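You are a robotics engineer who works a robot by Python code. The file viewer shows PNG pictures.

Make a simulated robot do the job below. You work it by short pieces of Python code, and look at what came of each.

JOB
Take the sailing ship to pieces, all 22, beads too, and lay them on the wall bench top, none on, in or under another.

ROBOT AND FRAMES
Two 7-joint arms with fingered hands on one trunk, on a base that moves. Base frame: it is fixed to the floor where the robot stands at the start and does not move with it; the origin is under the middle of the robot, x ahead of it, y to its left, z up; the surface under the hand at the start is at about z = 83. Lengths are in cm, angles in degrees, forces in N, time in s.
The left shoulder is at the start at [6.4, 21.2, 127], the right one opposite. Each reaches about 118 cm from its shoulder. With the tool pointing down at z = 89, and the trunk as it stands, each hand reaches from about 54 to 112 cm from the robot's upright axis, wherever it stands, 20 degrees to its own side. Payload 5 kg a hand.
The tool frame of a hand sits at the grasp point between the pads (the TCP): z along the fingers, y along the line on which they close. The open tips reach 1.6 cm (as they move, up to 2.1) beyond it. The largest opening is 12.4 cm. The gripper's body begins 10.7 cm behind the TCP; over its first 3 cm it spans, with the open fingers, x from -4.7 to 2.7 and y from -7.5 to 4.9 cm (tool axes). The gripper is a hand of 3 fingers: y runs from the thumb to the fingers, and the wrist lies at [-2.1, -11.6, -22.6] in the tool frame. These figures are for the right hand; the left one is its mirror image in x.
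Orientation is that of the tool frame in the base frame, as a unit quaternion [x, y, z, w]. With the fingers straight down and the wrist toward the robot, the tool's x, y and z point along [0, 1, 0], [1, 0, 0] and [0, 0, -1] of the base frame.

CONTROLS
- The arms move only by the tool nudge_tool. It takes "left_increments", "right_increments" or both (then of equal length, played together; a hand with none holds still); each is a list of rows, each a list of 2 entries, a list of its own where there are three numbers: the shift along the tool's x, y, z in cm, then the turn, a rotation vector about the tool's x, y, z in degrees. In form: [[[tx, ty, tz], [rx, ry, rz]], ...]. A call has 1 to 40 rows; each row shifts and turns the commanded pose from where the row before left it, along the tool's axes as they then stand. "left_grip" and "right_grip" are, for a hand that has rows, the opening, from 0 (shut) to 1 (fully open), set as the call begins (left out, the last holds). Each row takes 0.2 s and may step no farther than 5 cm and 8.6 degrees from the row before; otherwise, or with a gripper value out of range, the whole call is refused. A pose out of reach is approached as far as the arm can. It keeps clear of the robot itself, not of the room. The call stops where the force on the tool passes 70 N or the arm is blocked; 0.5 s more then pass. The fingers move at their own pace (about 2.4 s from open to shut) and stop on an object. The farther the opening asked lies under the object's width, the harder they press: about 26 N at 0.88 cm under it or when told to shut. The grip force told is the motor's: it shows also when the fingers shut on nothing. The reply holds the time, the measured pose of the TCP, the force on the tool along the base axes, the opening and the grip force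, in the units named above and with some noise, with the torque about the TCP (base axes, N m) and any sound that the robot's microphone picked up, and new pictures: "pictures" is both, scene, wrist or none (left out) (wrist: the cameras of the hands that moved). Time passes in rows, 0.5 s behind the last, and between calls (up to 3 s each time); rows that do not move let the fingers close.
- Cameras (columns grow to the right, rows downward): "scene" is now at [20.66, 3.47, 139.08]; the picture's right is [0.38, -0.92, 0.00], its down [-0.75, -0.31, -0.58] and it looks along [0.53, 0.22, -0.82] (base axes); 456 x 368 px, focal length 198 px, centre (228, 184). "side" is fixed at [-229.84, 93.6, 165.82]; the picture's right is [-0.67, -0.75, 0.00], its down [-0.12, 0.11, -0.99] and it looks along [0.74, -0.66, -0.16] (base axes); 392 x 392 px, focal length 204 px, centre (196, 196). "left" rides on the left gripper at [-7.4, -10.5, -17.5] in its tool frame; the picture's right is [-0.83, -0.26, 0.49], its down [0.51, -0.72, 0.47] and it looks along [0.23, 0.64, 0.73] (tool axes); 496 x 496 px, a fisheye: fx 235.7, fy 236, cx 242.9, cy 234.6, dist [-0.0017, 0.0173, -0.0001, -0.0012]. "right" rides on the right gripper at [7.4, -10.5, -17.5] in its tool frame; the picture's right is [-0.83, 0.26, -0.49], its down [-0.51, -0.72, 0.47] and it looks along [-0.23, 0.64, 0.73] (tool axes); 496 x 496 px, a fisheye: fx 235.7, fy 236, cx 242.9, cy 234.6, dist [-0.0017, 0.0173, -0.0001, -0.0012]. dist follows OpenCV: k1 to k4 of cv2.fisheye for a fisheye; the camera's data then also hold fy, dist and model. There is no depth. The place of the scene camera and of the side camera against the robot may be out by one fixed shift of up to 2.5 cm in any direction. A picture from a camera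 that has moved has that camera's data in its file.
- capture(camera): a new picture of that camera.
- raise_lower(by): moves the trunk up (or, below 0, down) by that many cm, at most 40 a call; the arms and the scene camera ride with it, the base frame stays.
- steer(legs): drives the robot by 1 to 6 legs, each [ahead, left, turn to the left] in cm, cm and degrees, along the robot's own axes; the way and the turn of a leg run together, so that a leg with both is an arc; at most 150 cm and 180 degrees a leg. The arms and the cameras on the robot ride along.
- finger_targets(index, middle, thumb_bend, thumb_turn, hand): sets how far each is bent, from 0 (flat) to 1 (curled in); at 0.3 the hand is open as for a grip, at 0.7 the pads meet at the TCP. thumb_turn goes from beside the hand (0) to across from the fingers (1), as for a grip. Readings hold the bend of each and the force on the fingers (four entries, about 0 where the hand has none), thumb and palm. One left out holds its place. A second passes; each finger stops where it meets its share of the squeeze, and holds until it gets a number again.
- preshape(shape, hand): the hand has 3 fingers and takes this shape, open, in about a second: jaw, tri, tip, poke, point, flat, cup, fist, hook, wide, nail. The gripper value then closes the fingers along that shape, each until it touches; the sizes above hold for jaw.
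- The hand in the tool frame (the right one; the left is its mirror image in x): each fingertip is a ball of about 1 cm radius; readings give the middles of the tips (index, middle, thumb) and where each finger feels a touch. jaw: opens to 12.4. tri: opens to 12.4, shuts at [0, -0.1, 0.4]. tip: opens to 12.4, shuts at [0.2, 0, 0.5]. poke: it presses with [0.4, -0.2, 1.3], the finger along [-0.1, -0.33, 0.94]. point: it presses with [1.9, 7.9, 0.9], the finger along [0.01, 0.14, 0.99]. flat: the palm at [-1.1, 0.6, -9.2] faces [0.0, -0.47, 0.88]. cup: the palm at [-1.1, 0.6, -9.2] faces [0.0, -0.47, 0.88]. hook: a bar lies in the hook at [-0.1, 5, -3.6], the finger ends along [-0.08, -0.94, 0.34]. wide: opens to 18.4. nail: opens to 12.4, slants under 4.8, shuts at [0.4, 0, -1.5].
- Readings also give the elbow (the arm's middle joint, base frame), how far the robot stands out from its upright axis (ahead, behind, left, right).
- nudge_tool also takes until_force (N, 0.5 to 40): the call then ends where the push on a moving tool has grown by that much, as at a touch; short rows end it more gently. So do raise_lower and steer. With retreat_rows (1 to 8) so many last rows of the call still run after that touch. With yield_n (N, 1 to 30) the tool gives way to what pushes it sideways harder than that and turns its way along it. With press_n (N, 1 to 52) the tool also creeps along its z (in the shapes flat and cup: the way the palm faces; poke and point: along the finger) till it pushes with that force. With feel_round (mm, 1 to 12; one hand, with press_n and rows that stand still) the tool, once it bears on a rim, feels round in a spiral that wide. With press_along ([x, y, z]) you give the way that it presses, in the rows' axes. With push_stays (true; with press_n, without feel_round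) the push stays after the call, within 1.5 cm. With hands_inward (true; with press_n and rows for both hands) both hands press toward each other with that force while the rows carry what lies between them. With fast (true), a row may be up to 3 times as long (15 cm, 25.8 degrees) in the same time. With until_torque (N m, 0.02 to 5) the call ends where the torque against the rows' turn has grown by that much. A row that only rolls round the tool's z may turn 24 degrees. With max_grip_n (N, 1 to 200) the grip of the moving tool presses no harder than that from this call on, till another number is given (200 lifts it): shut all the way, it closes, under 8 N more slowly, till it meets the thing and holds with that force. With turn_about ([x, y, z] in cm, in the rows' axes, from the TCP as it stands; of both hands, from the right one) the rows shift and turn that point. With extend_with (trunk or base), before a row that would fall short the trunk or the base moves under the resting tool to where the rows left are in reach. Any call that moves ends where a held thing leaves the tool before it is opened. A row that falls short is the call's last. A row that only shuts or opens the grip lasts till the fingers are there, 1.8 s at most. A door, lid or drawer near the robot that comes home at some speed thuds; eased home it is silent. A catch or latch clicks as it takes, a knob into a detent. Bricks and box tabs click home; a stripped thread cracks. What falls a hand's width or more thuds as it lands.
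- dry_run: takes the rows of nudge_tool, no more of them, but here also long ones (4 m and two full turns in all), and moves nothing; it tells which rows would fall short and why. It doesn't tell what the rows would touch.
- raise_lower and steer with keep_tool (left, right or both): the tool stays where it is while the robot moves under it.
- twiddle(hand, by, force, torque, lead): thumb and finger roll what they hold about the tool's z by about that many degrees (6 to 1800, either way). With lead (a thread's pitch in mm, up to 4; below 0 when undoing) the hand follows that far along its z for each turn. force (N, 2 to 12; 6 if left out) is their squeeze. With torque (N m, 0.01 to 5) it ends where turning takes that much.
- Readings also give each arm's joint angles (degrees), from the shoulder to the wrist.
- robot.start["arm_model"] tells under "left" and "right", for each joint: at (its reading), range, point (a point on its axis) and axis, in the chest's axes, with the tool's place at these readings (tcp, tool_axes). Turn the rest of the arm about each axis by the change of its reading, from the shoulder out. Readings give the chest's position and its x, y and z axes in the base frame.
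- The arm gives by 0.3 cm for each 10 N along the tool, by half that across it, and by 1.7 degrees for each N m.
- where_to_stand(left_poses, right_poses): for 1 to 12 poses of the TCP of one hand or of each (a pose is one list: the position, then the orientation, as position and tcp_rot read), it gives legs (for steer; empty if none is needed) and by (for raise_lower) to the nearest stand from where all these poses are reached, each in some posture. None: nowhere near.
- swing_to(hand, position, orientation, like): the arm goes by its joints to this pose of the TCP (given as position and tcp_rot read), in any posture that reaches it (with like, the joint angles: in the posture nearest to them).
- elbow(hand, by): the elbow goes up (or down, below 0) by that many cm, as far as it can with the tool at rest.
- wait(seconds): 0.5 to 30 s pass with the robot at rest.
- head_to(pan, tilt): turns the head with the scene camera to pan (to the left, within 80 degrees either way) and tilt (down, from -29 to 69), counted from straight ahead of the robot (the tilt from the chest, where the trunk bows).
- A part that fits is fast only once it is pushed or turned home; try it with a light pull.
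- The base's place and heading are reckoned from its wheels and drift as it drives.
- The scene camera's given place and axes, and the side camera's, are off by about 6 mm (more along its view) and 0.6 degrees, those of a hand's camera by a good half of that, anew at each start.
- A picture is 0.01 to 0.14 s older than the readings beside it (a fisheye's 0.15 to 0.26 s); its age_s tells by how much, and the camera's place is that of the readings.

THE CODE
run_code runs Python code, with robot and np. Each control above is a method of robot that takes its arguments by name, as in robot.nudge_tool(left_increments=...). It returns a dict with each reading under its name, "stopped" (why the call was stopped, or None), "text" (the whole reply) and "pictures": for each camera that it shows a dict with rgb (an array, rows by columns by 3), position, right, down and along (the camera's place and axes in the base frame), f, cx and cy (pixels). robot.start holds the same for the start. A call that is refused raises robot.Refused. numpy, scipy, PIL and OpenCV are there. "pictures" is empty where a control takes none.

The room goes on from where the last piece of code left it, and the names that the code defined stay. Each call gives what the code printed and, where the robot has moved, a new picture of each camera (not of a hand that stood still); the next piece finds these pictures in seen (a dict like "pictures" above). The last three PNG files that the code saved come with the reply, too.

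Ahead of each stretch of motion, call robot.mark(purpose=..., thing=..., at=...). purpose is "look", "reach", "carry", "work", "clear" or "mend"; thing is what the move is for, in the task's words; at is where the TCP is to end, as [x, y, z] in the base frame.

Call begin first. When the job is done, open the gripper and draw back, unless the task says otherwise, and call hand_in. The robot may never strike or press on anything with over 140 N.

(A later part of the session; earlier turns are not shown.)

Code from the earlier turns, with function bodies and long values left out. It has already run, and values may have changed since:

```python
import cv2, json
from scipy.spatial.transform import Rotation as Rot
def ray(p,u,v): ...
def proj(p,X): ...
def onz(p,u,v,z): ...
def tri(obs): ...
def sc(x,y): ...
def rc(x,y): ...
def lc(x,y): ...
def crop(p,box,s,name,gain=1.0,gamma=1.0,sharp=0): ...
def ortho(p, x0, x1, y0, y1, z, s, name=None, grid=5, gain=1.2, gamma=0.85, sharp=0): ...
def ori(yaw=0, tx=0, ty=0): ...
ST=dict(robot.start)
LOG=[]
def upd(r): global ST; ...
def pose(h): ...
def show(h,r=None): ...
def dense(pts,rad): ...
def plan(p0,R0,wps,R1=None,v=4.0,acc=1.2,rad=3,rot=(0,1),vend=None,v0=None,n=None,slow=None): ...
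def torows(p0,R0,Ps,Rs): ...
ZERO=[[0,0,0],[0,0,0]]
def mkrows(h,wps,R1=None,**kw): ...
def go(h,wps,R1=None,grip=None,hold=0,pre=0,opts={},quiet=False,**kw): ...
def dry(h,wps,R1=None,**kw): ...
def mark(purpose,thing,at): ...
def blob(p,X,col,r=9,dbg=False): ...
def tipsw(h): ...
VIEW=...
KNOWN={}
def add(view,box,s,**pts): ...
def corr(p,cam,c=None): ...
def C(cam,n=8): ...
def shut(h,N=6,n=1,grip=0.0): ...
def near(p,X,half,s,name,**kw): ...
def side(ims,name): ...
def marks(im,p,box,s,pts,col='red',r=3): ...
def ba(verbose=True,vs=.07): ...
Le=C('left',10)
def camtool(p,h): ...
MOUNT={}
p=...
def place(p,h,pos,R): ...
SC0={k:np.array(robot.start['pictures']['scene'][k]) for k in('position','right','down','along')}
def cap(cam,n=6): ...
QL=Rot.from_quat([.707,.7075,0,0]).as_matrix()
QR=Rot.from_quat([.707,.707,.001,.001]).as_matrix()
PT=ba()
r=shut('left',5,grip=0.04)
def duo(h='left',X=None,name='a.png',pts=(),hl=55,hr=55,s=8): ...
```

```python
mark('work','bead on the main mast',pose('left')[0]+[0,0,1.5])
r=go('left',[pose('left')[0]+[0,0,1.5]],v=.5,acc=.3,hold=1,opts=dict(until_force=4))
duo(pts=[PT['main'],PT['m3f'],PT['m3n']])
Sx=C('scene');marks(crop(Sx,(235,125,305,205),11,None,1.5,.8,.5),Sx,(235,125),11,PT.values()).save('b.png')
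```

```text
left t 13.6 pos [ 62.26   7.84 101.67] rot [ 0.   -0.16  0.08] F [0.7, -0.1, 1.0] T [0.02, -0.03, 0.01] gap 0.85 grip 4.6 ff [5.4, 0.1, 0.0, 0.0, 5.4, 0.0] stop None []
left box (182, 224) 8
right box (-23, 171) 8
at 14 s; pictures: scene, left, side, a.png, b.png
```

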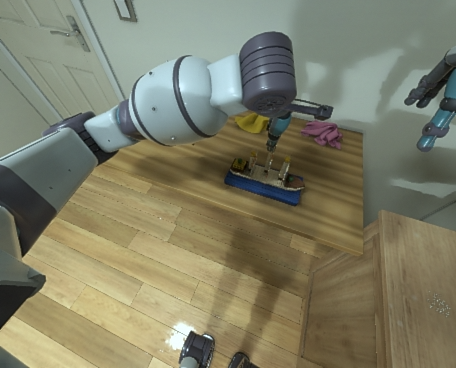

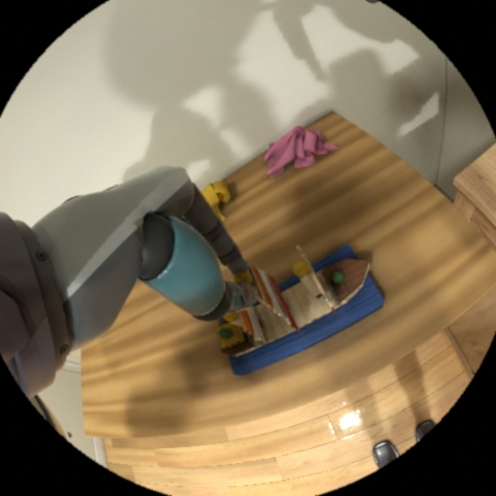

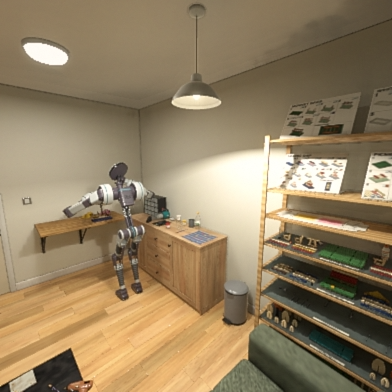

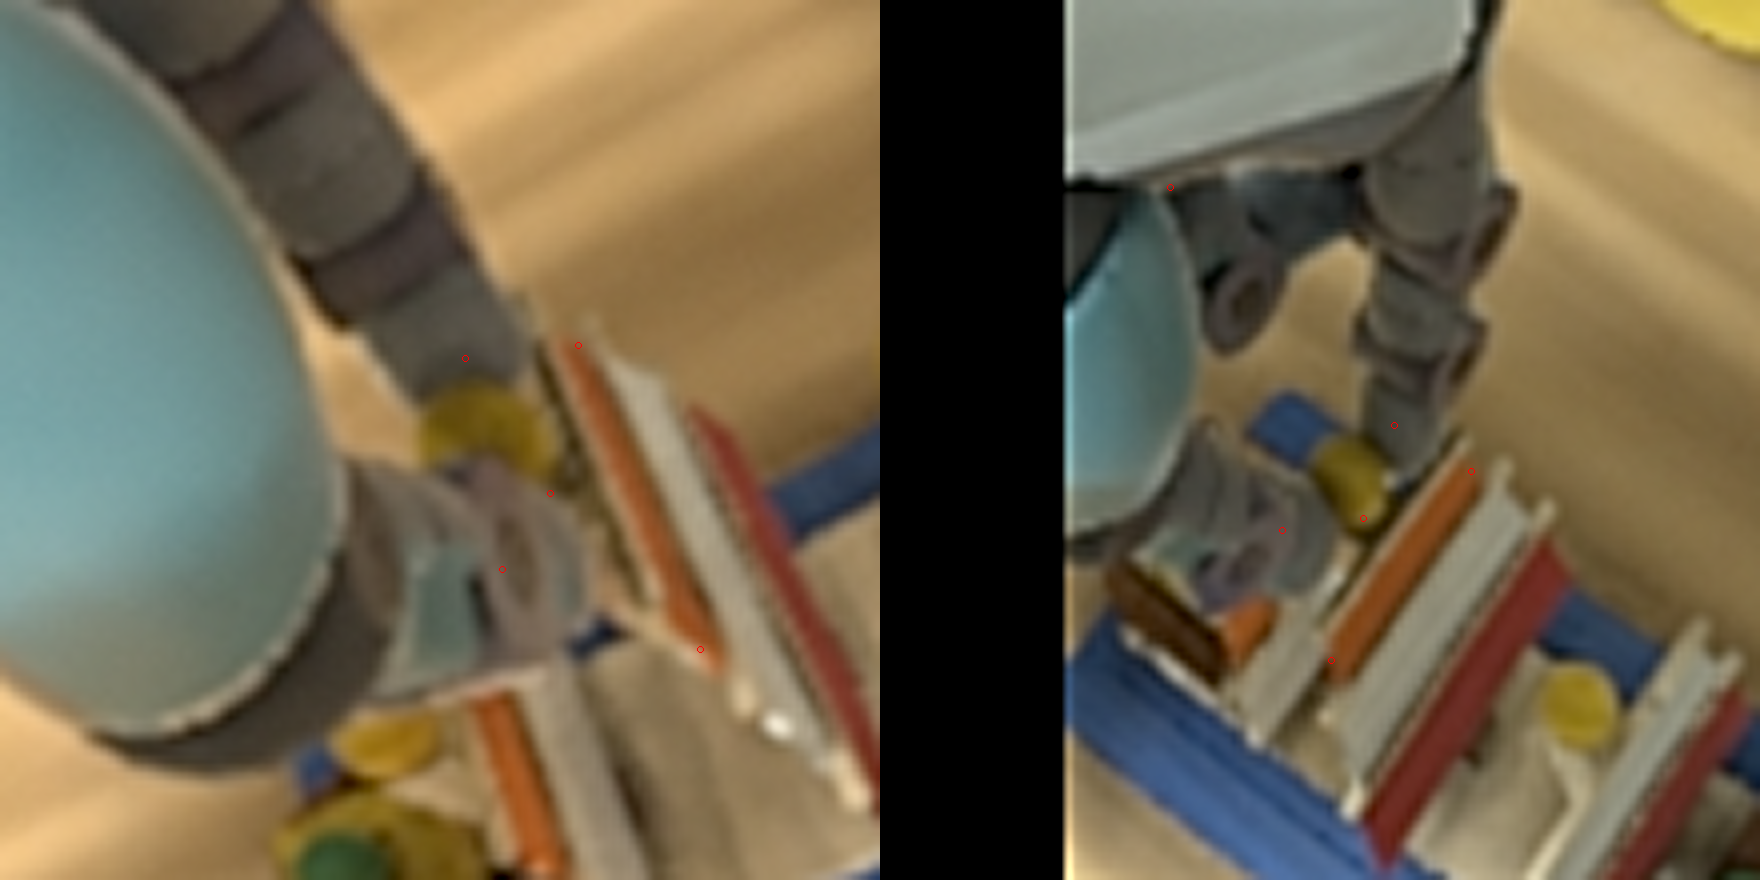

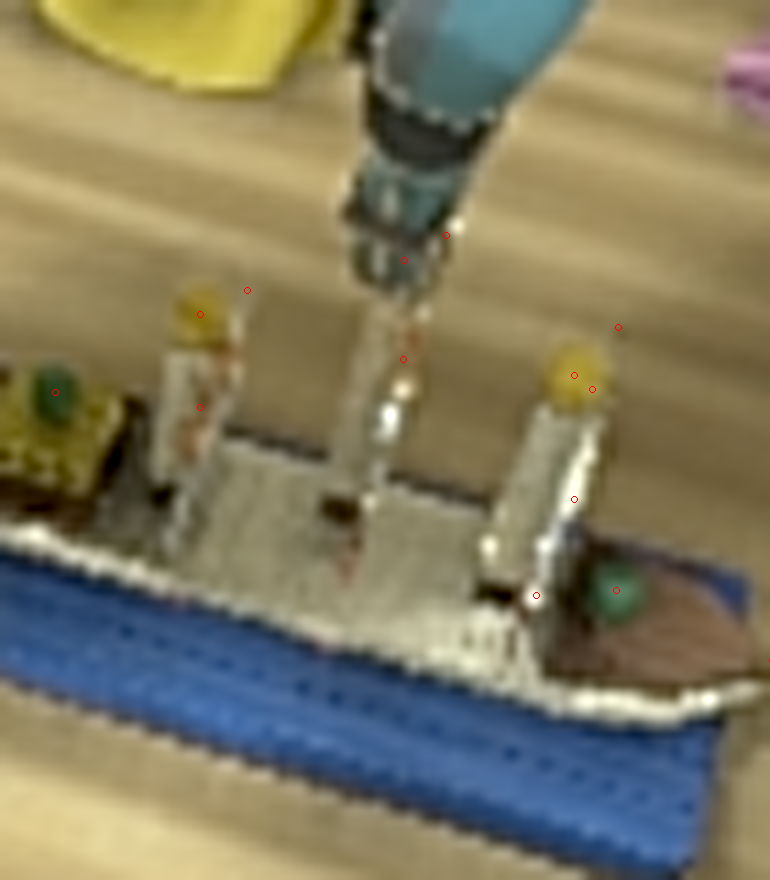

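```python
def hor(yaw=0,pitch=0):
    # right hand level, fingers toward +x turned by yaw, pitched down; camera up
    B=np.array([[0,0,1],[0,-1,0],[1,0,0.]])
    return Rot.from_euler('z',yaw,degrees=True).as_matrix()@Rot.from_euler('y',pitch,degrees=True).as_matrix()@B
print(np.linalg.det(hor()))
def fk(h,q):
    m=robot.start['arm_model'][h]; pts=[np.array(p,float) for p in m['point']]; ax=[np.array(a,float) for a in m['axis']]
    T=np.eye(4); out=[]
    for i in range(7):
        out.append((T@np.r_[pts[i],1])[:3])
        Ri=Rot.from_rotvec(ax[i]/np.linalg.norm(ax[i])*(q[i]-m['at'][i]),degrees=True).as_matrix(); A=np.eye(4);A[:3,:3]=Ri;A[:3,3]=pts[i]-Ri@pts[i]; T=T@A
    Cx=np.array(ST['chest axes']).T; c=np.array(ST['chest position'])
    return np.array([c+Cx@p for p in out]),c+Cx@(T@np.r_[m['tcp'],1])[:3],Cx@T[:3,:3]@np.array(m['tool_axes']).T
print(fk('left',ST['left_joint angles']))
for yaw,pitch in((0,0),(0,15),(20,0),(45,0),(90,20)):
    print(yaw,pitch)
    R1=hor(yaw,pitch); X=np.array([61,6.8,98.5])
    dry('right',[[58,-14,108],X-8*R1[:,2],X],R1,rot=(0,.8),v=5)
```

```text
1.0
(array([[  6.37,  12.76, 126.93],
       [  6.37,  21.14, 126.93],
       [ 15.53,  30.13, 120.51],
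       [ 39.59,  48.85, 106.19],
       [ 45.46,  36.57, 111.42],
       [ 50.54,   9.91, 124.27],
       [ 53.86,   9.91, 119.88]]), array([ 62.17,   7.76, 101.74]), array([[-0.,  1.,  0.],
       [ 1.,  0., -0.],
       [-0.,  0., -1.]]))
0 0
right hand would fall short: row 8, 9, 10, 11, 12, 13, 14, 15, 16, 17, 18, 19, 20, 21, 22, 23, 24 (row 8: joint 4 at its end (1 is at the shoulder); short by 1.5 cm and 7.0 degrees; another posture of the arm reaches the last pose; with extend_with the robot looks for a place from which the rows are in reach)
right fingertips at the last pose, as now bent (base frame): [[61.3, -0.2, 99.3], [61.4, -0.3, 96.8], [61.1, 14.1, 98.4]]
0 15
right hand would fall short: row 8, 9, 10, 11, 12, 13, 14, 15, 16, 17, 18, 19, 20, 21, 22, 23 (row 8: joint 4 at its end (1 is at the shoulder); short by 1.3 cm and 6.0 degrees; another posture of the arm reaches the last pose; with extend_with the robot looks for a place from which the rows are in reach)
right fingertips at the last pose, as now bent (base frame): [[61.5, -0.3, 99.2], [61.0, -0.4, 96.8], [61.1, 14.0, 98.4]]
20 0
right hand would fall short: row 8, 9, 10, 11, 12, 13, 14, 15, 16, 17, 18, 19, 20, 21, 22 (row 8: joint 4 at its end (1 is at the shoulder); short by 1.6 cm and 7.0 degrees; another posture of the arm reaches the last pose; with extend_with the robot looks for a place from which the rows are in reach)
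right fingertips at the last pose, as now bent (base frame): [[63.7, 0.3, 99.4], [63.8, 0.2, 96.9], [58.6, 13.7, 98.5]]
45 0
right hand would fall short: row 8, 9, 10, 11, 12, 13, 14, 15, 16, 17, 18, 19 (row 8: joint 4 at its end (1 is at the shoulder); short by 0.8 cm and 4.0 degrees; another posture of the arm reaches the last pose; with extend_with the robot looks for a place from which the rows are in reach)
right fingertips at the last pose, as now bent (base frame): [[66.2, 2.1, 99.3], [66.3, 2.1, 96.8], [56.0, 12.1, 98.4]]
90 20
every row is in reach
right fingertips at the last pose, as now bent (base frame): [[68.0, 7.6, 99.1], [68.1, 6.8, 96.7], [53.7, 7.1, 98.4]]
at 14 s; pictures: scene, side
```

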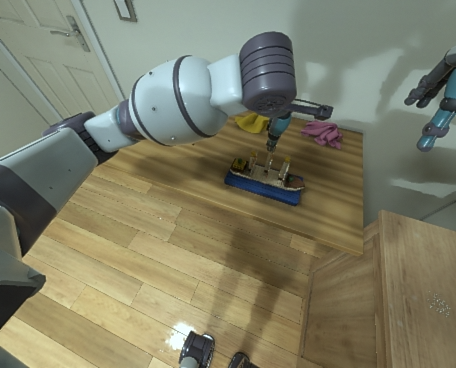

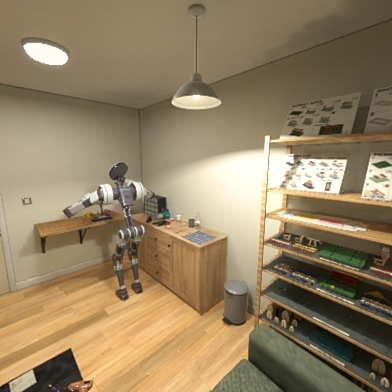

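```python
q=np.array(ST['right_joint angles']);
for q4 in(127,135,140,144):
    q[3]=q4;J,_,_=fk('right',q);print(q4,np.linalg.norm(J[5]-J[1]))
def wrist(h,p,R): return p+R@np.array([-2.1 if h=='right' else 2.1,-11.6,-22.6])
def campos(h,p,R): return p+R@MOUNT[h][0]
from scipy.interpolate import CubicSpline,PchipInterpolator
from scipy.spatial.transform import RotationSpline
def viarows(h,keys,vmax=3.5,wmax=6.5,ret=False):
    p0,R0=pose(h); Pk=np.array([p0]+[k[0] for k in keys],float); Rk=Rot.from_matrix([R0]+[k[1] for k in keys])
    d=np.maximum(np.linalg.norm(np.diff(Pk,axis=0),axis=1)/vmax,np.degrees((Rk[:-1].inv()*Rk[1:]).magnitude())/wmax); t=np.r_[0,np.cumsum(d)]
    fp=PchipInterpolator(t,Pk); fr=RotationSpline(t,Rk)
    tt=np.linspace(0,t[-1],400); Pd=fp(tt); Rd=fr(tt)
    c=np.r_[0,np.cumsum(np.maximum(np.linalg.norm(np.diff(Pd,axis=0),axis=1)/vmax,np.degrees((Rd[:-1].inv()*Rd[1:]).magnitude())/wmax))]
    N=int(np.ceil(c[-1]))+3; w=np.minimum(1,np.minimum(np.arange(N)+.5,N-np.arange(N)-.5)/3); u=np.interp(np.cumsum(w)/w.sum()*c[-1],c,tt)
    Ps,Rs=fp(u),fr(u).as_matrix()
    return (torows(p0,R0,Ps,Rs),Ps,Rs) if ret else torows(p0,R0,Ps,Rs)
SH=np.array([6.4,-21.2,127])
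for keys in ([([62,-17,103],hor(60,35)),([54,-6,98],hor(25,5)),([53,6.8,98],hor(0,0))],
             [([64,-17,104],hor(40,35)),([55,-5,98],hor(10,5)),([53,6.8,98],hor(0,0))],
             [([64,-17,104],hor(60,35)),([55,-5,98],hor(40,5)),([54,3,98],hor(25,0))]):
    rows,Ps,Rs=viarows('right',keys,ret=True)
    print(len(rows),np.array([np.linalg.norm(wrist('right',p,R)-SH) for p,R in zip(Ps,Rs)]).round(0))
    print(robot.dry_run(right_increments=rows)['text'])
```

```text
127 47.596461111619256
135 41.98537493175667
140 38.37648337507794
144 35.4391856211946
24 [47. 47. 46. 45. 44. 43. 42. 41. 40. 39. 39. 38. 37. 36. 36. 36. 37. 39. 41. 45. 49. 53. 55. 56.]
right hand would fall short: row 15, 16, 17, 18, 19, 20, 21, 22, 23, 24 (row 15: the arm would meet the robot's body; short by 1.9 cm and 5.0 degrees; another posture of the arm reaches the last pose; with extend_with the robot looks for a place from which the rows are in reach)
right fingertips at the last pose, as now bent (base frame): [[53.3, -0.2, 98.8], [53.4, -0.3, 96.3], [53.1, 14.1, 97.9]]
25 [47. 47. 46. 44. 43. 42. 42. 41. 40. 39. 38. 37. 37. 37. 37. 37. 38. 39. 42. 45. 48. 51. 54. 55. 56.]
right hand would fall short: row 13, 14, 15, 16, 17, 18, 19, 20, 21, 22, 23, 24, 25 (row 13: joint 4, 5 at its end (1 is at the shoulder); short by 0.8 cm and 6.0 degrees; another posture of the arm reaches the last pose; with extend_with the robot looks for a place from which the rows are in reach)
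right fingertips at the last pose, as now bent (base frame): [[53.3, -0.2, 98.9], [53.4, -0.3, 96.4], [53.1, 14.1, 98.0]]
21 [47. 47. 46. 45. 44. 43. 42. 42. 41. 40. 40. 40. 39. 38. 37. 38. 39. 41. 43. 45. 46.]
right hand would fall short: row 15, 16, 17, 18, 19, 20, 21 (row 15: the arm would meet the robot's body; short by 1.0 cm and 2.0 degrees; another posture of the arm reaches the last pose; with extend_with the robot looks for a place from which the rows are in reach)
right fingertips at the last pose, as now bent (base frame): [[57.3, -3.2, 98.8], [57.4, -3.3, 96.3], [51.0, 9.6, 97.9]]
at 14 s; pictures: scene, side
```

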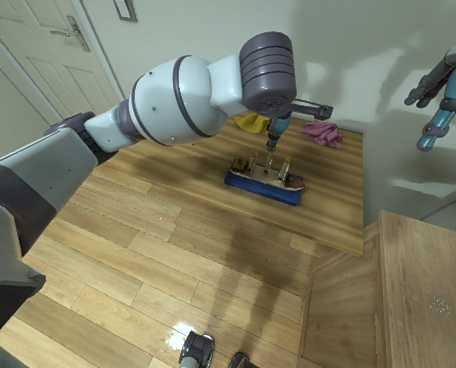

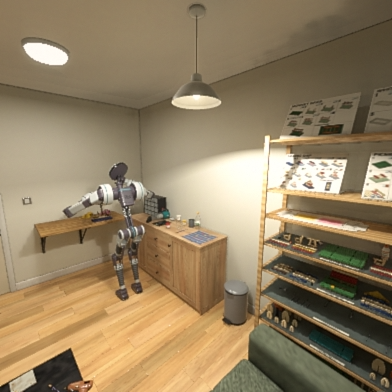

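```python
q=VIEW['L1'][0]
a=crop(q,(375,200,445,290),13,None,1.15,1.3,2.0); a.save('a.png')
q=cap('left',24); crop(q,(225,250,305,345),11,'b.png',1.6,.9,1.5)
q=cap('right',24); crop(q,(10,205,85,290),12,'c.png',1.7,.9,1.5)
q=C('right',4)
for n,(u,v) in dict(cab1=(205,312),cab2=(308,362),drw1=(303,372),drw2=(280,496),drwtop=(398,365)).items(): print(n,onz(q,u,v,85),onz(q,u,v,110))
q=C('scene',4)
for n,(u,v) in dict(cab1=(380,212),cab2=(388,368)).items(): print(n,onz(q,u,v,85),onz(q,u,v,80))
print(tri([(C('right',2),205,312),(q,380,212)]))
```

```text
cab1 [ 70.94 -24.79  85.  ] [ 61.98 -17.78 110.  ]
cab2 [ 69.12 -56.74  85.  ] [ 61.1  -33.18 110.  ]
drw1 [ 65.96 -55.54  85.  ] [ 59.58 -32.6  110.  ]
drw2 [ 31.62 -57.73  85.  ] [ 43.02 -33.66 110.  ]
drwtop [  78.87 -112.35   85.  ] [ 65.81 -60.   110.  ]
cab1 [ 63.71 -29.04  85.  ] [ 67.69 -32.    80.  ]
cab2 [ 25.69 -29.78  85.  ] [ 26.19 -32.81  80.  ]
(array([ 71.11, -29.78,  78.41]), array([3.83, 3.83]))
at 14 s; pictures: a.png, b.png, c.png
```

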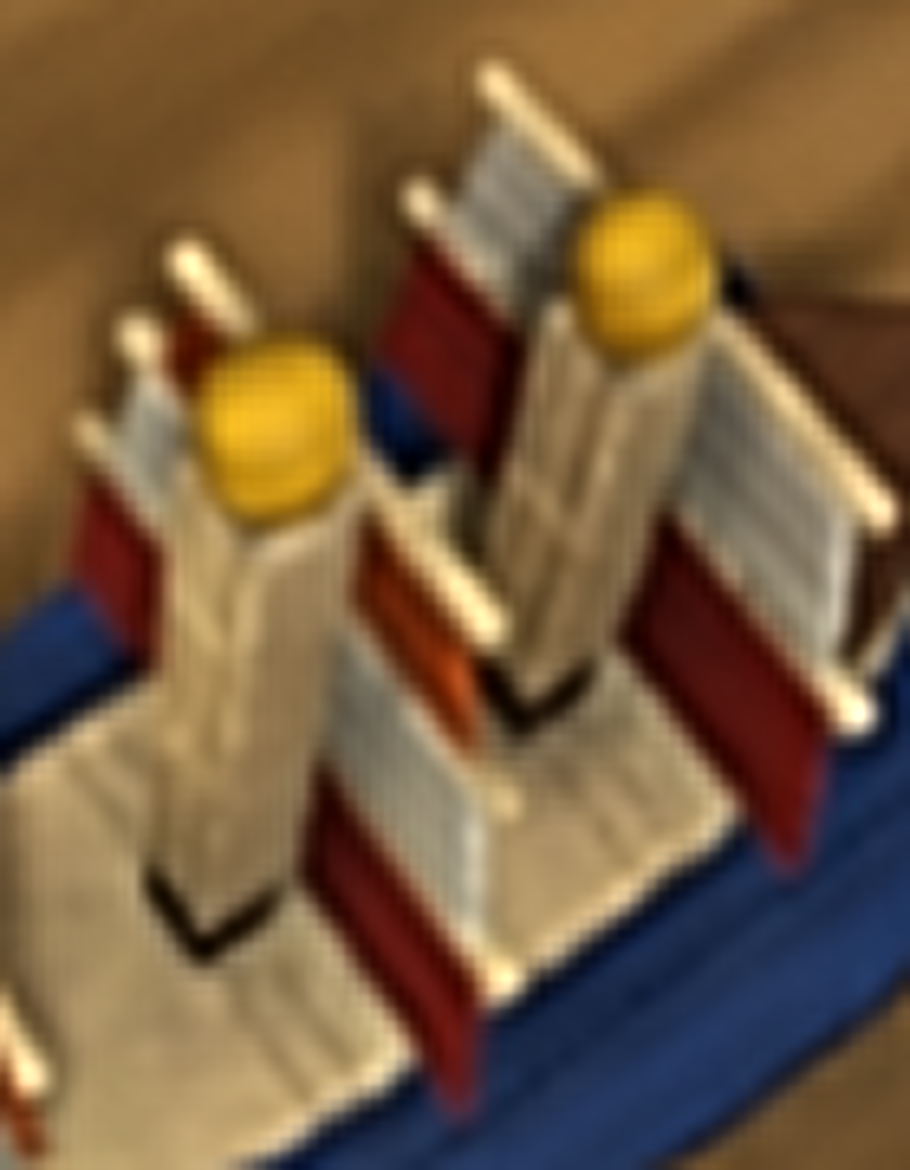

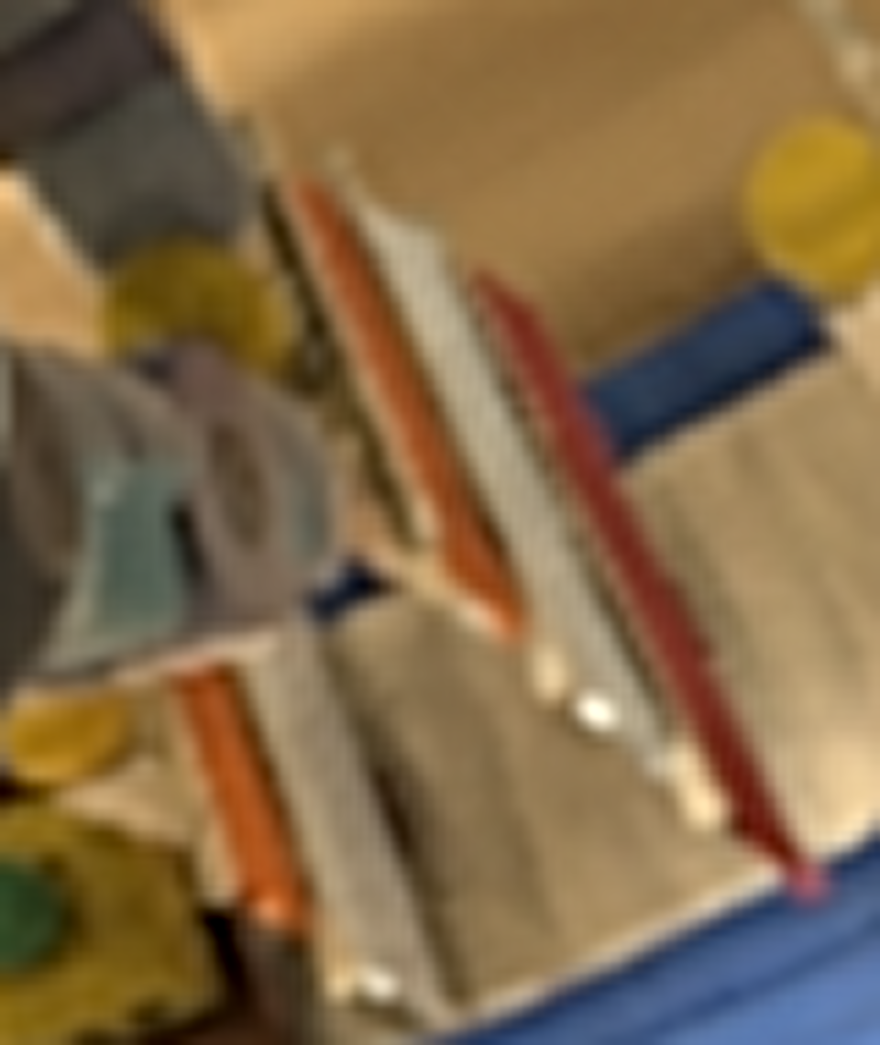

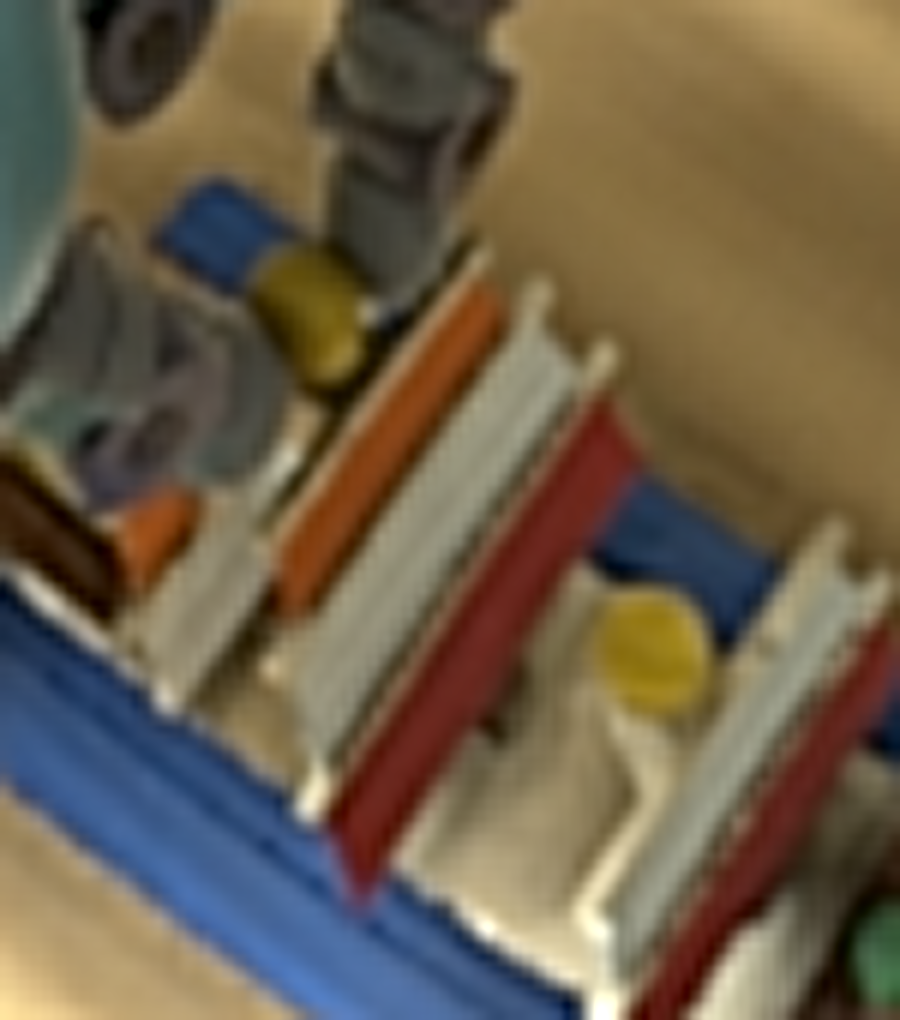

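```python
Rq=C('right',8);SD=cap('side',12)
crop(Rq,(150,280,450,496),3.5,'a.png',1.4,.8,.5)
crop(SD,(115,175,235,265),9,'b.png',1.1,.9,.8)
```

```text
at 14 s; pictures: a.png, b.png
```

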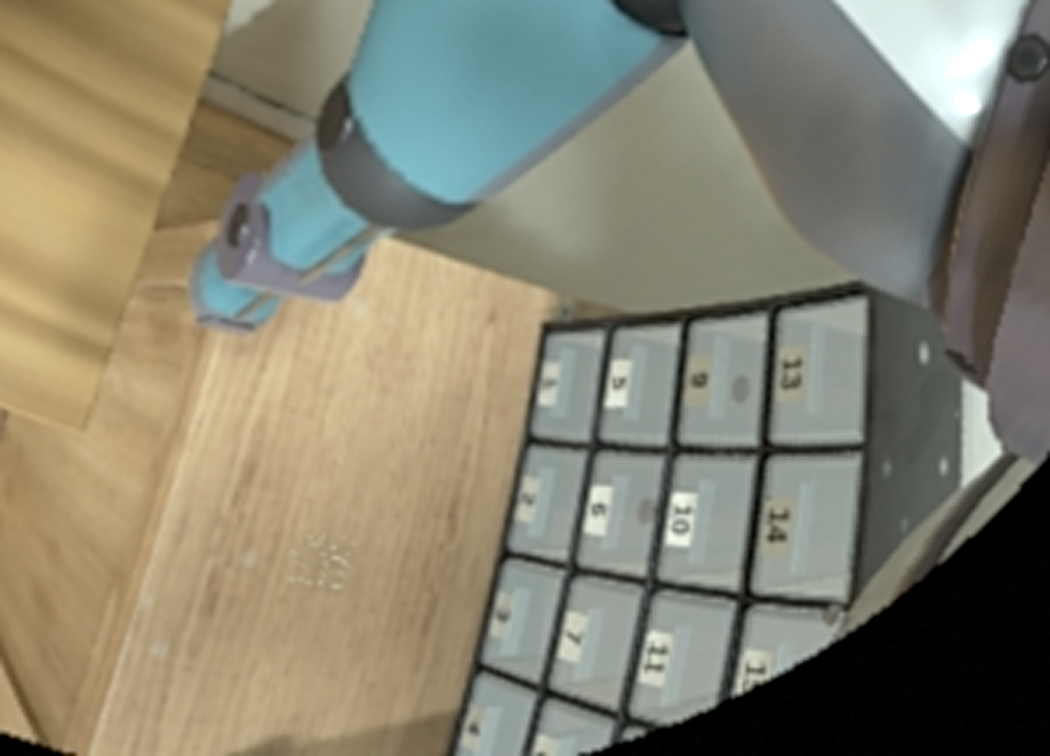

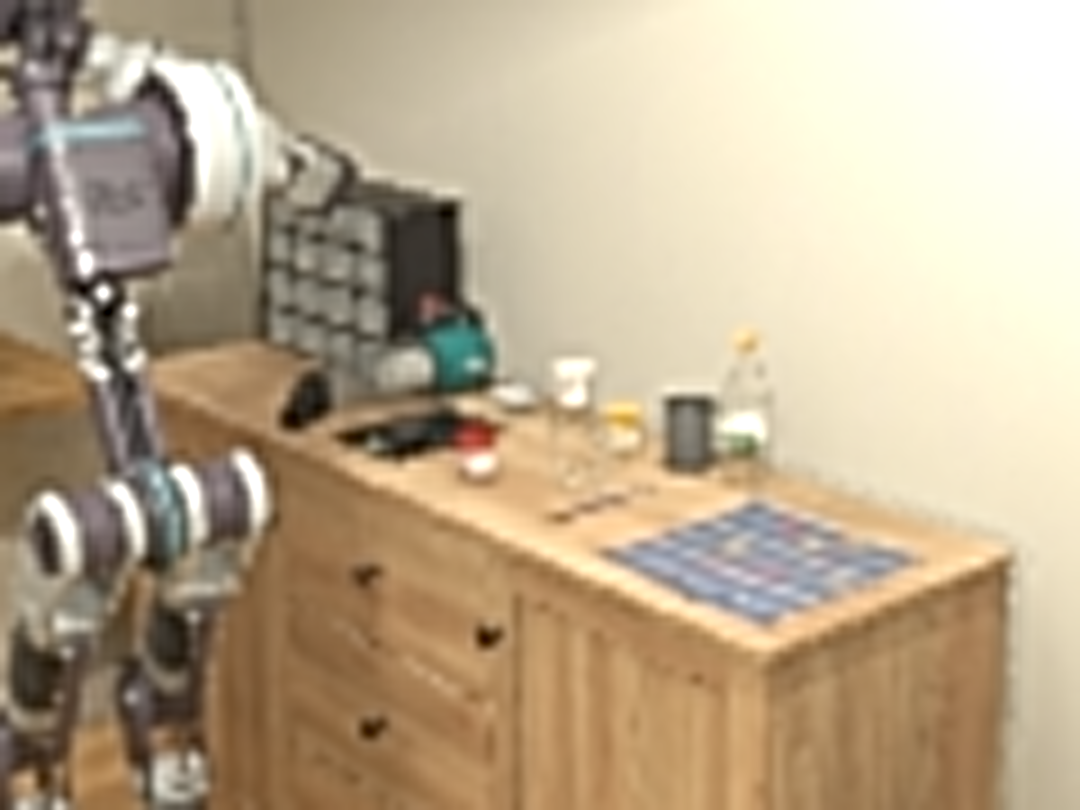

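```python
def rq(x,y): return (Rq,150+x/3.5-.5,280+y/3.5-.5)
def sd(x,y): return (SD,115+x/9-.5,175+y/9-.5)
print('bottom far',tri([rq(543,324),sd(266,345)]))
print('row1 far',tri([rq(612,322),sd(266,310)]))
print('row2 far',tri([rq(686,316),sd(266,272)]))
for z in(80,82,84):
    A=onz(*rq(543,324),z);B=onz(*rq(455,756),z)
    o,d=ray(*rq(866,288));T=o+d*(A[1]-o[1])/d[1]
    print(z,A,B,T,(proj(SD,A)+.5-[115,175])*9,(proj(SD,T)+.5-[115,175])*9)
for px in((385,200),(460,200),(440,295),(480,310)):
    o,d=ray(*sd(*px))
    for y in(-60,-75): print(px,y,o+d*(y-o[1])/d[1])
print((proj(SD,np.array(ST['right_elbow']))+.5-[115,175])*9)
```

```text
bottom far (array([ 66.28, -57.72,  84.1 ]), array([0.56, 0.56]))
row1 far (array([ 66.23, -58.21,  90.63]), array([0.33, 0.33]))
row2 far (array([ 66.1 , -58.39,  97.46]), array([0.46, 0.46]))
80 [ 67.36 -60.78  80.  ] [ 29.51 -62.31  80.  ] [ 66.77 -60.78 109.36] [277.15 365.07] [272.03 206.25]
82 [ 66.84 -58.92  82.  ] [ 30.42 -60.39  82.  ] [ 66.28 -58.92 110.26] [268.73 356.62] [263.64 202.83]
84 [ 66.33 -57.06  84.  ] [ 31.32 -58.48  84.  ] [ 65.79 -57.06 111.16] [260.2  348.08] [255.16 199.37]
(385, 200) -60 [ 26.77 -60.   115.71]
(385, 200) -75 [ 51.83 -75.   110.82]
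(460, 200) -60 [  4.84 -60.   118.5 ]
(460, 200) -75 [ 27.76 -75.   113.88]
(440, 295) -60 [ 11.17 -60.   102.58]
(440, 295) -75 [ 34.71 -75.    96.4 ]
(480, 310) -60 [  0.08 -60.   102.09]
(480, 310) -75 [ 22.54 -75.    95.87]
[324.2  200.68]
at 14 s; pictures: none, as the robot has not moved
```

```python
add('L1',(305,195),7,m3bn=(745,437),m2n=(765,468),m2f=(565,215),m1f=(538,265),m1n=(760,565),m1bn=(740,632),f1bn=(918,500),f2bn=(945,400),z2bn=(511,660),z1n=(527,692),
    mfoot=(602,551),ffoot=(772,428),zfoot=(415,672),bsf=(62,655),bsn=(255,1025),dk1=(205,873),dk2=(275,880),cab1=(150,692),cab2=(290,607),cab3=(360,735),cab4=(222,820),q1=(295,575),q2=(408,778))
add('R0',(0,205),8,m3bn=(290,437),m2n=(287,462),m2f=(450,228),m1n=(297,553),m1f=(493,270),m1bn=(330,612),m1bf=(520,328),m3bf=(433,243),f1bn=(502,738),z2bn=(172,385),z1n=(160,428),cab4=(48,255),bsf=(222,120),bbf=(938,592),fc1=(742,785),fc2=(820,635),fc3=(590,720))
add('Ld',(205,225),8,m3bn=(522,683),m2n=(548,722),m1n=(648,803),m1bn=(728,857),m2f=(398,325))
add('Ld',(205,225),5,f1bn=(633,440),bbf=(697,85),fc1=(770,275),fc2=(690,158),fc3=(658,372))
add('L0',(410,180),8,zfoot=(500,547),bsf=(140,580),dk1=(365,768),cab1=(318,575),cab2=(415,495),cab3=(500,605),cab4=(400,685),q1=(385,478),q2=(520,635))
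PT=ba()
```

```text
{'scene': array([-0.03,  0.05, -0.71, -0.42, -0.06, -0.03]), 'left': array([ 0.15,  0.32, -0.23, -0.1 ,  0.21, -0.29]), 'right': array([ 0.32,  0.13,  0.22, -0.03,  0.23, -0.13])}
{'S0': [-0.01, -0.01, -0.01], 'S1': [0.0, 0.0, 0.0], 'S2': [0.0, 0.0, 0.0], 'R0': [-0.01, -0.02, -0.02], 'R2': [0.0, 0.0, 0.0], 'L0': [0.01, -0.01, 0.0], 'L1': [-0.05, 0.5, -0.12], 'L2': [0.06, -0.04, -0.02], 'Ld': [-0.0, 0.04, 0.02], 'Rd': [0.01, 0.01, 0.01], 'Sd': [0.0, 0.0, 0.0], 'Le': [0.0, -0.0, 0.01], 'Re': [-0.0, 0.01, 0.01]}
bbf [68.1  -4.67 84.89] [0.26 0.12 0.54]
bow [62.64 -5.37 88.09] [0.16 0.12 0.37]
bsf [67.2  20.23 85.13] [0.16 0.15 0.27]
cab1 [63.61 18.48 89.77] [0.15 0.15 0.31]
cab2 [63.75 14.95 89.61] [0.16 0.15 0.34]
cab3 [60.47 14.95 89.58] [0.15 0.15 0.35]
cab4 [60.4  18.42 89.76] [0.14 0.15 0.25]
dk1 [59.83 19.27 87.56] [0.18 0.16 0.36]
f1bn [58.27  1.76 89.12] [0.12 0.1  0.29]
f1f [66.39  1.91 92.75] [0.15 0.11 0.27]
f1n [58.45  1.64 92.81] [0.12 0.11 0.27]
f2f [65.49  1.87 96.21] [0.13 0.1  0.24]
f2n [59.3   1.58 95.93] [0.11 0.11 0.24]
fc1 [60.74 -3.28 87.55] [0.18 0.11 0.5 ]
fc2 [64.87 -3.04 87.53] [0.22 0.11 0.49]
fc3 [59.91  0.53 87.79] [0.17 0.11 0.52]
fore [62.39  2.59 97.1 ] [0.11 0.09 0.21]
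gb [62.55 -0.57 89.08] [0.15 0.1  0.34]
gs [62.02 16.68 90.78] [0.13 0.13 0.22]
m1bn [58.15  6.8  89.16] [0.12 0.11 0.27]
m1f [66.16  6.98 92.93] [0.14 0.11 0.26]
m1n [58.44  6.74 92.74] [0.11 0.1  0.24]
m2f [65.41  6.84 95.99] [0.15 0.11 0.24]
m2n [59.16  6.7  95.91] [0.12 0.1  0.23]
m3bn [59.7   6.78 96.22] [0.11 0.1  0.22]
m3f [64.57  6.89 98.56] [0.13 0.1  0.22]
m3n [59.89  6.76 98.47] [0.11 0.1  0.21]
main [62.23  7.59 99.52] [0.11 0.09 0.19]
miz [62.11 12.64 95.61] [0.11 0.11 0.19]
q1 [64.85 14.42 88.13] [0.17 0.16 0.36]
q2 [59.52 14.38 88.38] [0.17 0.16 0.39]
z1n [58.93 11.8  91.84] [0.13 0.13 0.31]
z2bn [59.6  11.85 92.43] [0.12 0.12 0.26]
z2f [64.44 11.93 94.64] [0.13 0.12 0.25]
z2n [59.76 11.77 94.56] [0.12 0.11 0.24]
zfoot [61.55 13.12 88.12] [0.16 0.16 0.38]
rms 0.5749234109589193 [('L1', 'i1', array([1.63, 1.59])), ('L2', 'i2', array([1.55, 1.5 ])), ('S2', 't2', array([-0.42, -1.4 ])), ('L1', 'dk1', array([0.24, 1.36])), ('L1', 'cab4', array([-1.85, -0.26])), ('R0', 'm2n', array([-1.68,  2.18])), ('R0', 'm2f', array([1.51, 0.69])), ('R0', 'z1n', array([ 0.59, -1.35])), ('Ld', 'm2f', array([-0.79,  1.32])), ('L0', 'dk1', array([-0.46, -2.01])), ('L0', 'q2', array([0.47, 1.73]))]
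at 14 s; pictures: none, as the robot has not moved
```

```python
mark('work','main mast',[62.15,7.78,100.1])
r=go('left',[[62.15,7.78,100.1]],v=.6,acc=.3,opts=dict(until_force=3))
PRE={c:C(c,8) for c in('left','right','scene')}
mark('reach','main mast',pose('right')[0])
r=upd(robot.steer(legs=[[0,18,0]],keep_tool='both')); print(r['text'])
duo(pts=PT.values())
```

```text
left t 14.7 pos [ 62.12   7.72 100.06] rot [0.   0.   0.08] F [0.2, 0.0, -0.1] T [-0.01, -0.04, 0.0] gap 0.85 grip 4.9 ff [5.6, 0.0, 0.1, 0.0, 5.4, 0.0] stop None []
time_s: 19.2
left_position: [62.07, 8.05, 100.05]
left_tcp_rot: [0.71, 0.704, 0.0, 0.0]
left_ft_force: [0.8, 0.1, -0.8]
left_wrist_torque: [0.01, 0.01, 0.03]
left_finger_gap: 0.85
left_grasp_force: 5.1
left_shape: tip
left_bend: [0.65, 0.99, 0.67, 1.0]
left_finger forces: [5.6, 0.1, 0.1, 0.0, 5.5, 0.1]
left_fingertips: [[-0.32, 1.33, 0.63], [1.32, -0.26, -6.91], [-0.05, -1.58, 0.42]]
left_touch: [[-0.18, 0.72, 0.61], -, [-0.24, -0.77, 0.29]]
left_joint angles: [83.2, 17.0, -64.1, 118.9, 29.0, -110.6, 72.9]
left_elbow: [47.25, 50.43, 104.09]
right_position: [63.96, -17.88, 115.74]
right_tcp_rot: [0.708, 0.706, 0.001, 0.001]
right_ft_force: [0.0, -0.2, -1.0]
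right_wrist_torque: [-0.01, 0.01, -0.01]
right_finger_gap: 12.34
right_grasp_force: 0.0
right_shape: jaw
right_bend: [0.3, 0.3, 0.3, 0.97]
right_finger forces: [0.0, 0.1, 0.0, 0.1, 0.1, 0.1]
right_fingertips: [[0.9, 7.03, 0.41], [-1.64, 7.22, 0.52], [-0.03, -7.2, 0.24]]
right_joint angles: [79.3, 69.9, -33.1, 122.9, -113.7, 89.0, -138.0]
right_elbow: [22.97, -47.18, 118.89]
trunk travel left (down, up): [-46.2, 10.2]
robot x, y, heading: [-0.13, 18.62, -0.0]
stands out: [73.6, 26.0, 40.3, 74.8]
chest position: [4.46, 18.43, 127.79]
chest axes: [[0.9102, -0.0017, -0.4141], [0.002, 1.0, 0.0003], [0.4141, -0.0011, 0.9102]]
head pan, tilt: [22.6, 54.6]
left box (182, 224) 8
right box (-20, 178) 8
at 19 s; pictures: scene, right, left, side, a.png
```

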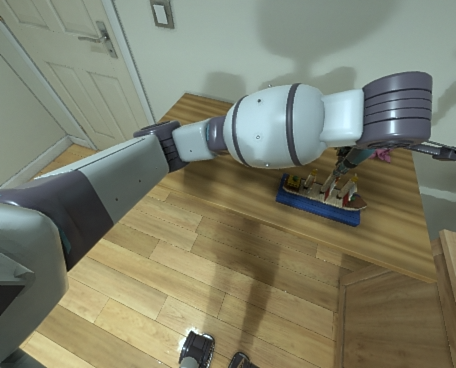

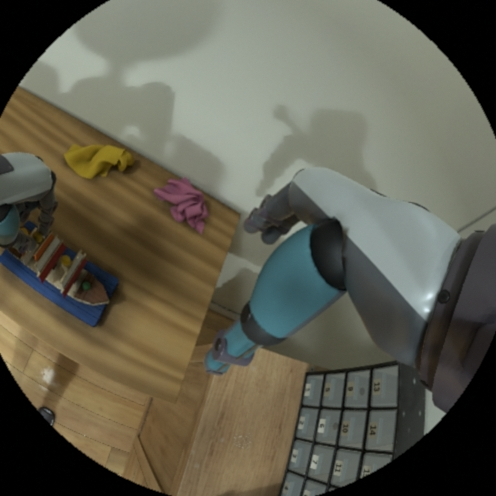

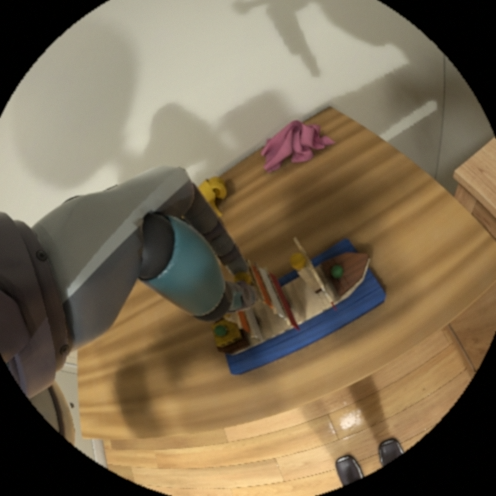

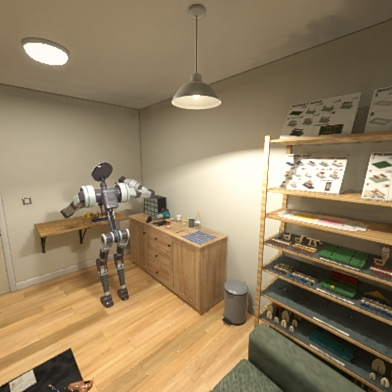

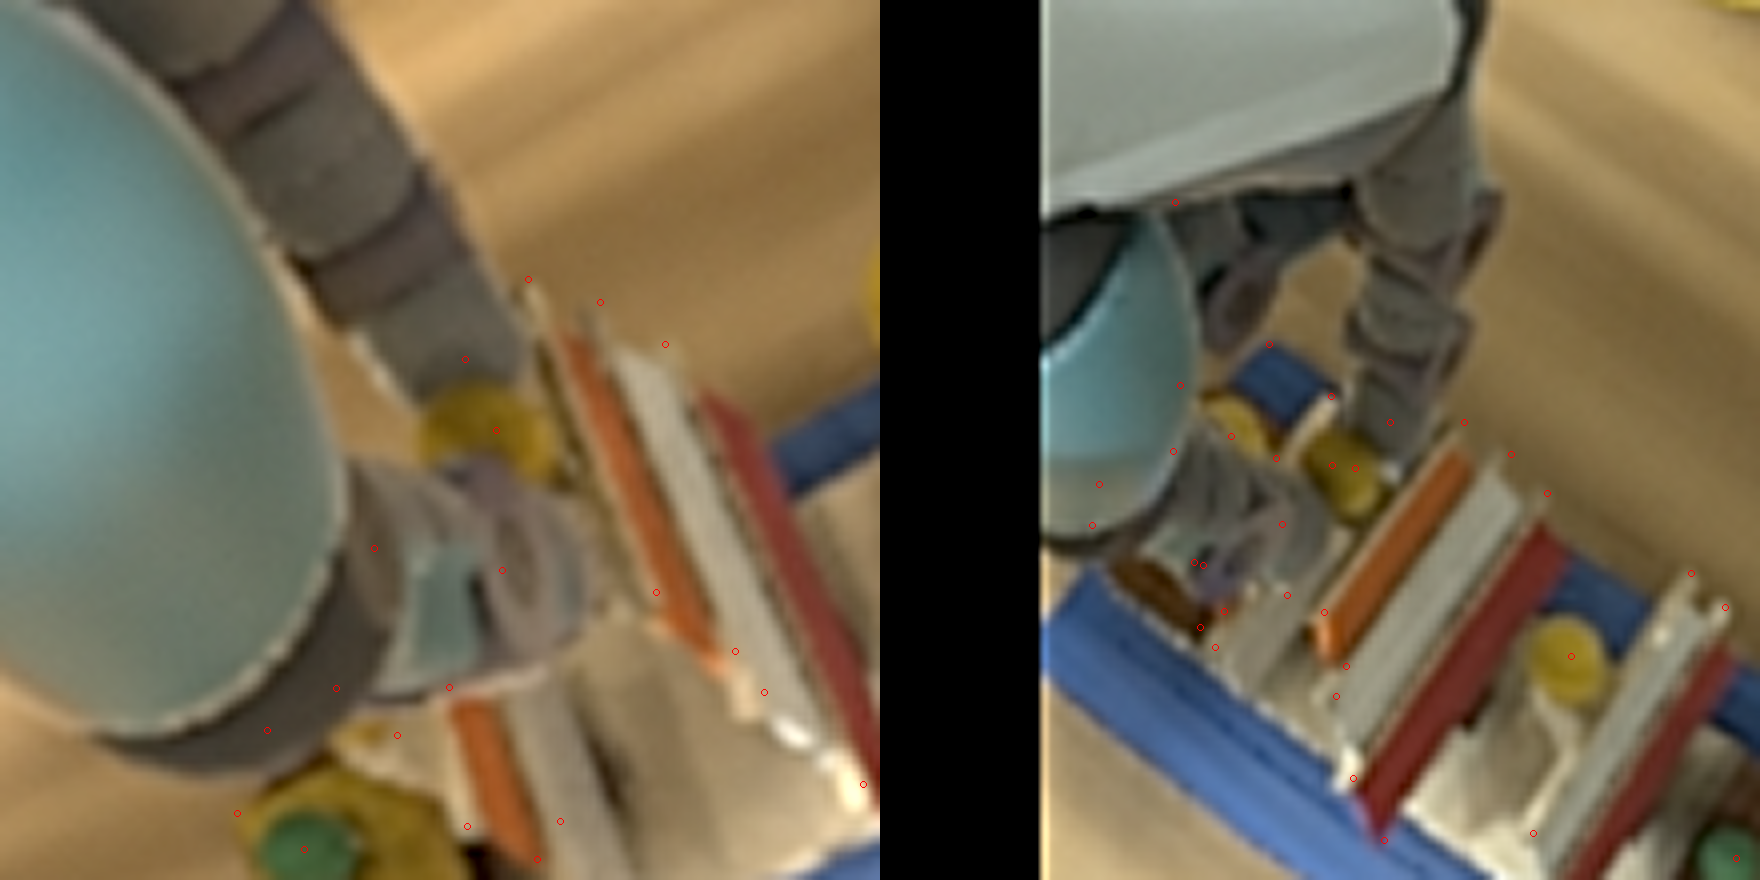

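```python
POST={c:C(c,8) for c in('left','right')}
def register(pa,pb,box,z,s=6,maskfn=None):
    x0,x1,y0,y1=box
    A=np.asarray(ortho(pa,*box,z,s,grid=0),np.float32);B=np.asarray(ortho(pb,*box,z,s,grid=0),np.float32)
    def f(a):
        t=a.sum(2)+30; g=(a[...,2]-a[...,0])/t+ (a[...,0]-a[...,1])/t*0.3; return cv2.GaussianBlur(g.astype(np.float32),(0,0),1.5)
    W=np.eye(2,3,dtype=np.float32)
    cc,W=cv2.findTransformECC(f(A),f(B),W,cv2.MOTION_EUCLIDEAN,(3,200,1e-6))
    def m(X):
        uv=np.array([(y1-X[1])*s-.5,(x1-X[0])*s-.5,1]);u,v=W@uv; return np.array([x1-(v+.5)/s,y1-(u+.5)/s])
    c=np.array([(x0+x1)/2,(y0+y1)/2]); return cc,c,m(c)-c,-np.degrees(np.arctan2(W[1,0],W[0,0]))
for cam in('left','right'):
    for box,z in(((55,70,-8,0),86),((86,104,-18,4),84),((84,104,10,32),84),((55,60,-6,16),85)):
        if cam=='left' and box[2]==10: continue
        try: print(cam,box,register(PRE[cam],POST[cam],box,z))
        except Exception as e: print(cam,box,'fail')
for cam in('left','right'):
    for k,c in(('fore','y'),('gb','g'),('gs','g')):
        if cam=='right' and k=='gs':continue
        a=blob(PRE[cam],PT[k],c,r=13);b=blob(POST[cam],PT[k],c,r=13)
        print(cam,k,onz(PRE[cam],a[0],a[1],PT[k][2]),onz(POST[cam],b[0],b[1],PT[k][2]))
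```

```text
left (55, 70, -8, 0) (0.9980251045165668, array([62.5, -4. ]), array([-0.08,  0.03]), np.float32(-0.30877718))
left (86, 104, -18, 4) (0.9930498197239804, array([95., -7.]), array([-0.03, -0.04]), np.float32(-0.31753334))
left (55, 60, -6, 16) (0.9965338036614468, array([57.5,  5. ]), array([-0.05,  0.06]), np.float32(-0.056902796))
right (55, 70, -8, 0) (0.9981526123121723, array([62.5, -4. ]), array([-0.14,  0.08]), np.float32(-0.06267065))
right (86, 104, -18, 4) (0.9944083187043129, array([95., -7.]), array([-0.2 , -0.03]), np.float32(-0.3290517))
right (84, 104, 10, 32) (0.9968893456911754, array([94., 21.]), array([-0.1 , -0.05]), np.float32(-0.2169169))
right (55, 60, -6, 16) (0.9974295246541207, array([57.5,  5. ]), array([-0.11,  0.07]), np.float32(-0.11661239))
left fore [62.33  2.54 97.1 ] [62.33  2.62 97.1 ]
left gb [62.51 -0.56 89.08] [62.45 -0.53 89.08]
left gs [61.95 16.56 90.78] [61.9  16.63 90.78]
right fore [62.28  2.51 97.1 ] [62.19  2.56 97.1 ]
right gb [62.54 -0.52 89.08] [62.37 -0.46 89.08]
at 19 s; pictures: none, as the robot has not moved
```

```python
PT={k:v+[-.08,.06,0] for k,v in PT.items()}
def reply(r,*keys): print({k:r.get(k) for k in keys})
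RH=hor(91.7,22); G=np.array([62.05,6.83,97.6]); pre=G-9*RH[:,2]+[0,0,1]
mark('reach','top sail of the main mast',G)
upd(robot.preshape(shape='tip',hand='right'))
rows,Ps,Rs=viarows('right',[(pre,RH)],ret=True)
t=robot.dry_run(right_increments=rows)['text'];print(t)
if 'every row' in t:
    r=upd(robot.nudge_tool(right_increments=rows+[ZERO],right_grip=.58,max_grip_n=14)); show('right',r); reply(r,'right_elbow','stands out','right_fingertips','right_bend','right_joint angles','left_position','chest position')
    duo('right',X=G,pts=PT.values(),hl=90,hr=70,s=5)
```

```text
every row is in reach
right fingertips at the last pose, as now bent (base frame): [[69.4, -1.1, 101.8], [62.0, -7.2, 102.9], [55.1, -1.6, 101.9]]
right t 23.6 pos [ 62.28  -1.55 101.98] rot [68.14  1.03  1.46] F [0.1, -0.8, -0.2] T [0.03, 0.02, 0.03] gap 7.04 grip 0.0 ff [0.0, 0.0, 0.0, 0.1, 0.1, 0.0] stop None []
{'right_elbow': [13.09, -46.27, 108.42], 'stands out': [69.5, 26.0, 40.4, 74.3], 'right_fingertips': [[-0.03, 4.54, 0.52], [-1.32, -0.39, -5.68], [0.07, -4.74, 0.44]], 'right_bend': [0.47, 0.93, 0.47, 1.0], 'right_joint angles': [35.9, 67.5, -23.0, 118.8, -72.8, 25.8, -147.4], 'left_position': [61.98, 8.23, 100.03], 'chest position': [4.57, 18.51, 127.89]}
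right box (120, 218) 5
left box (190, 209) 5
at 24 s; pictures: scene, right, side, a.png
```

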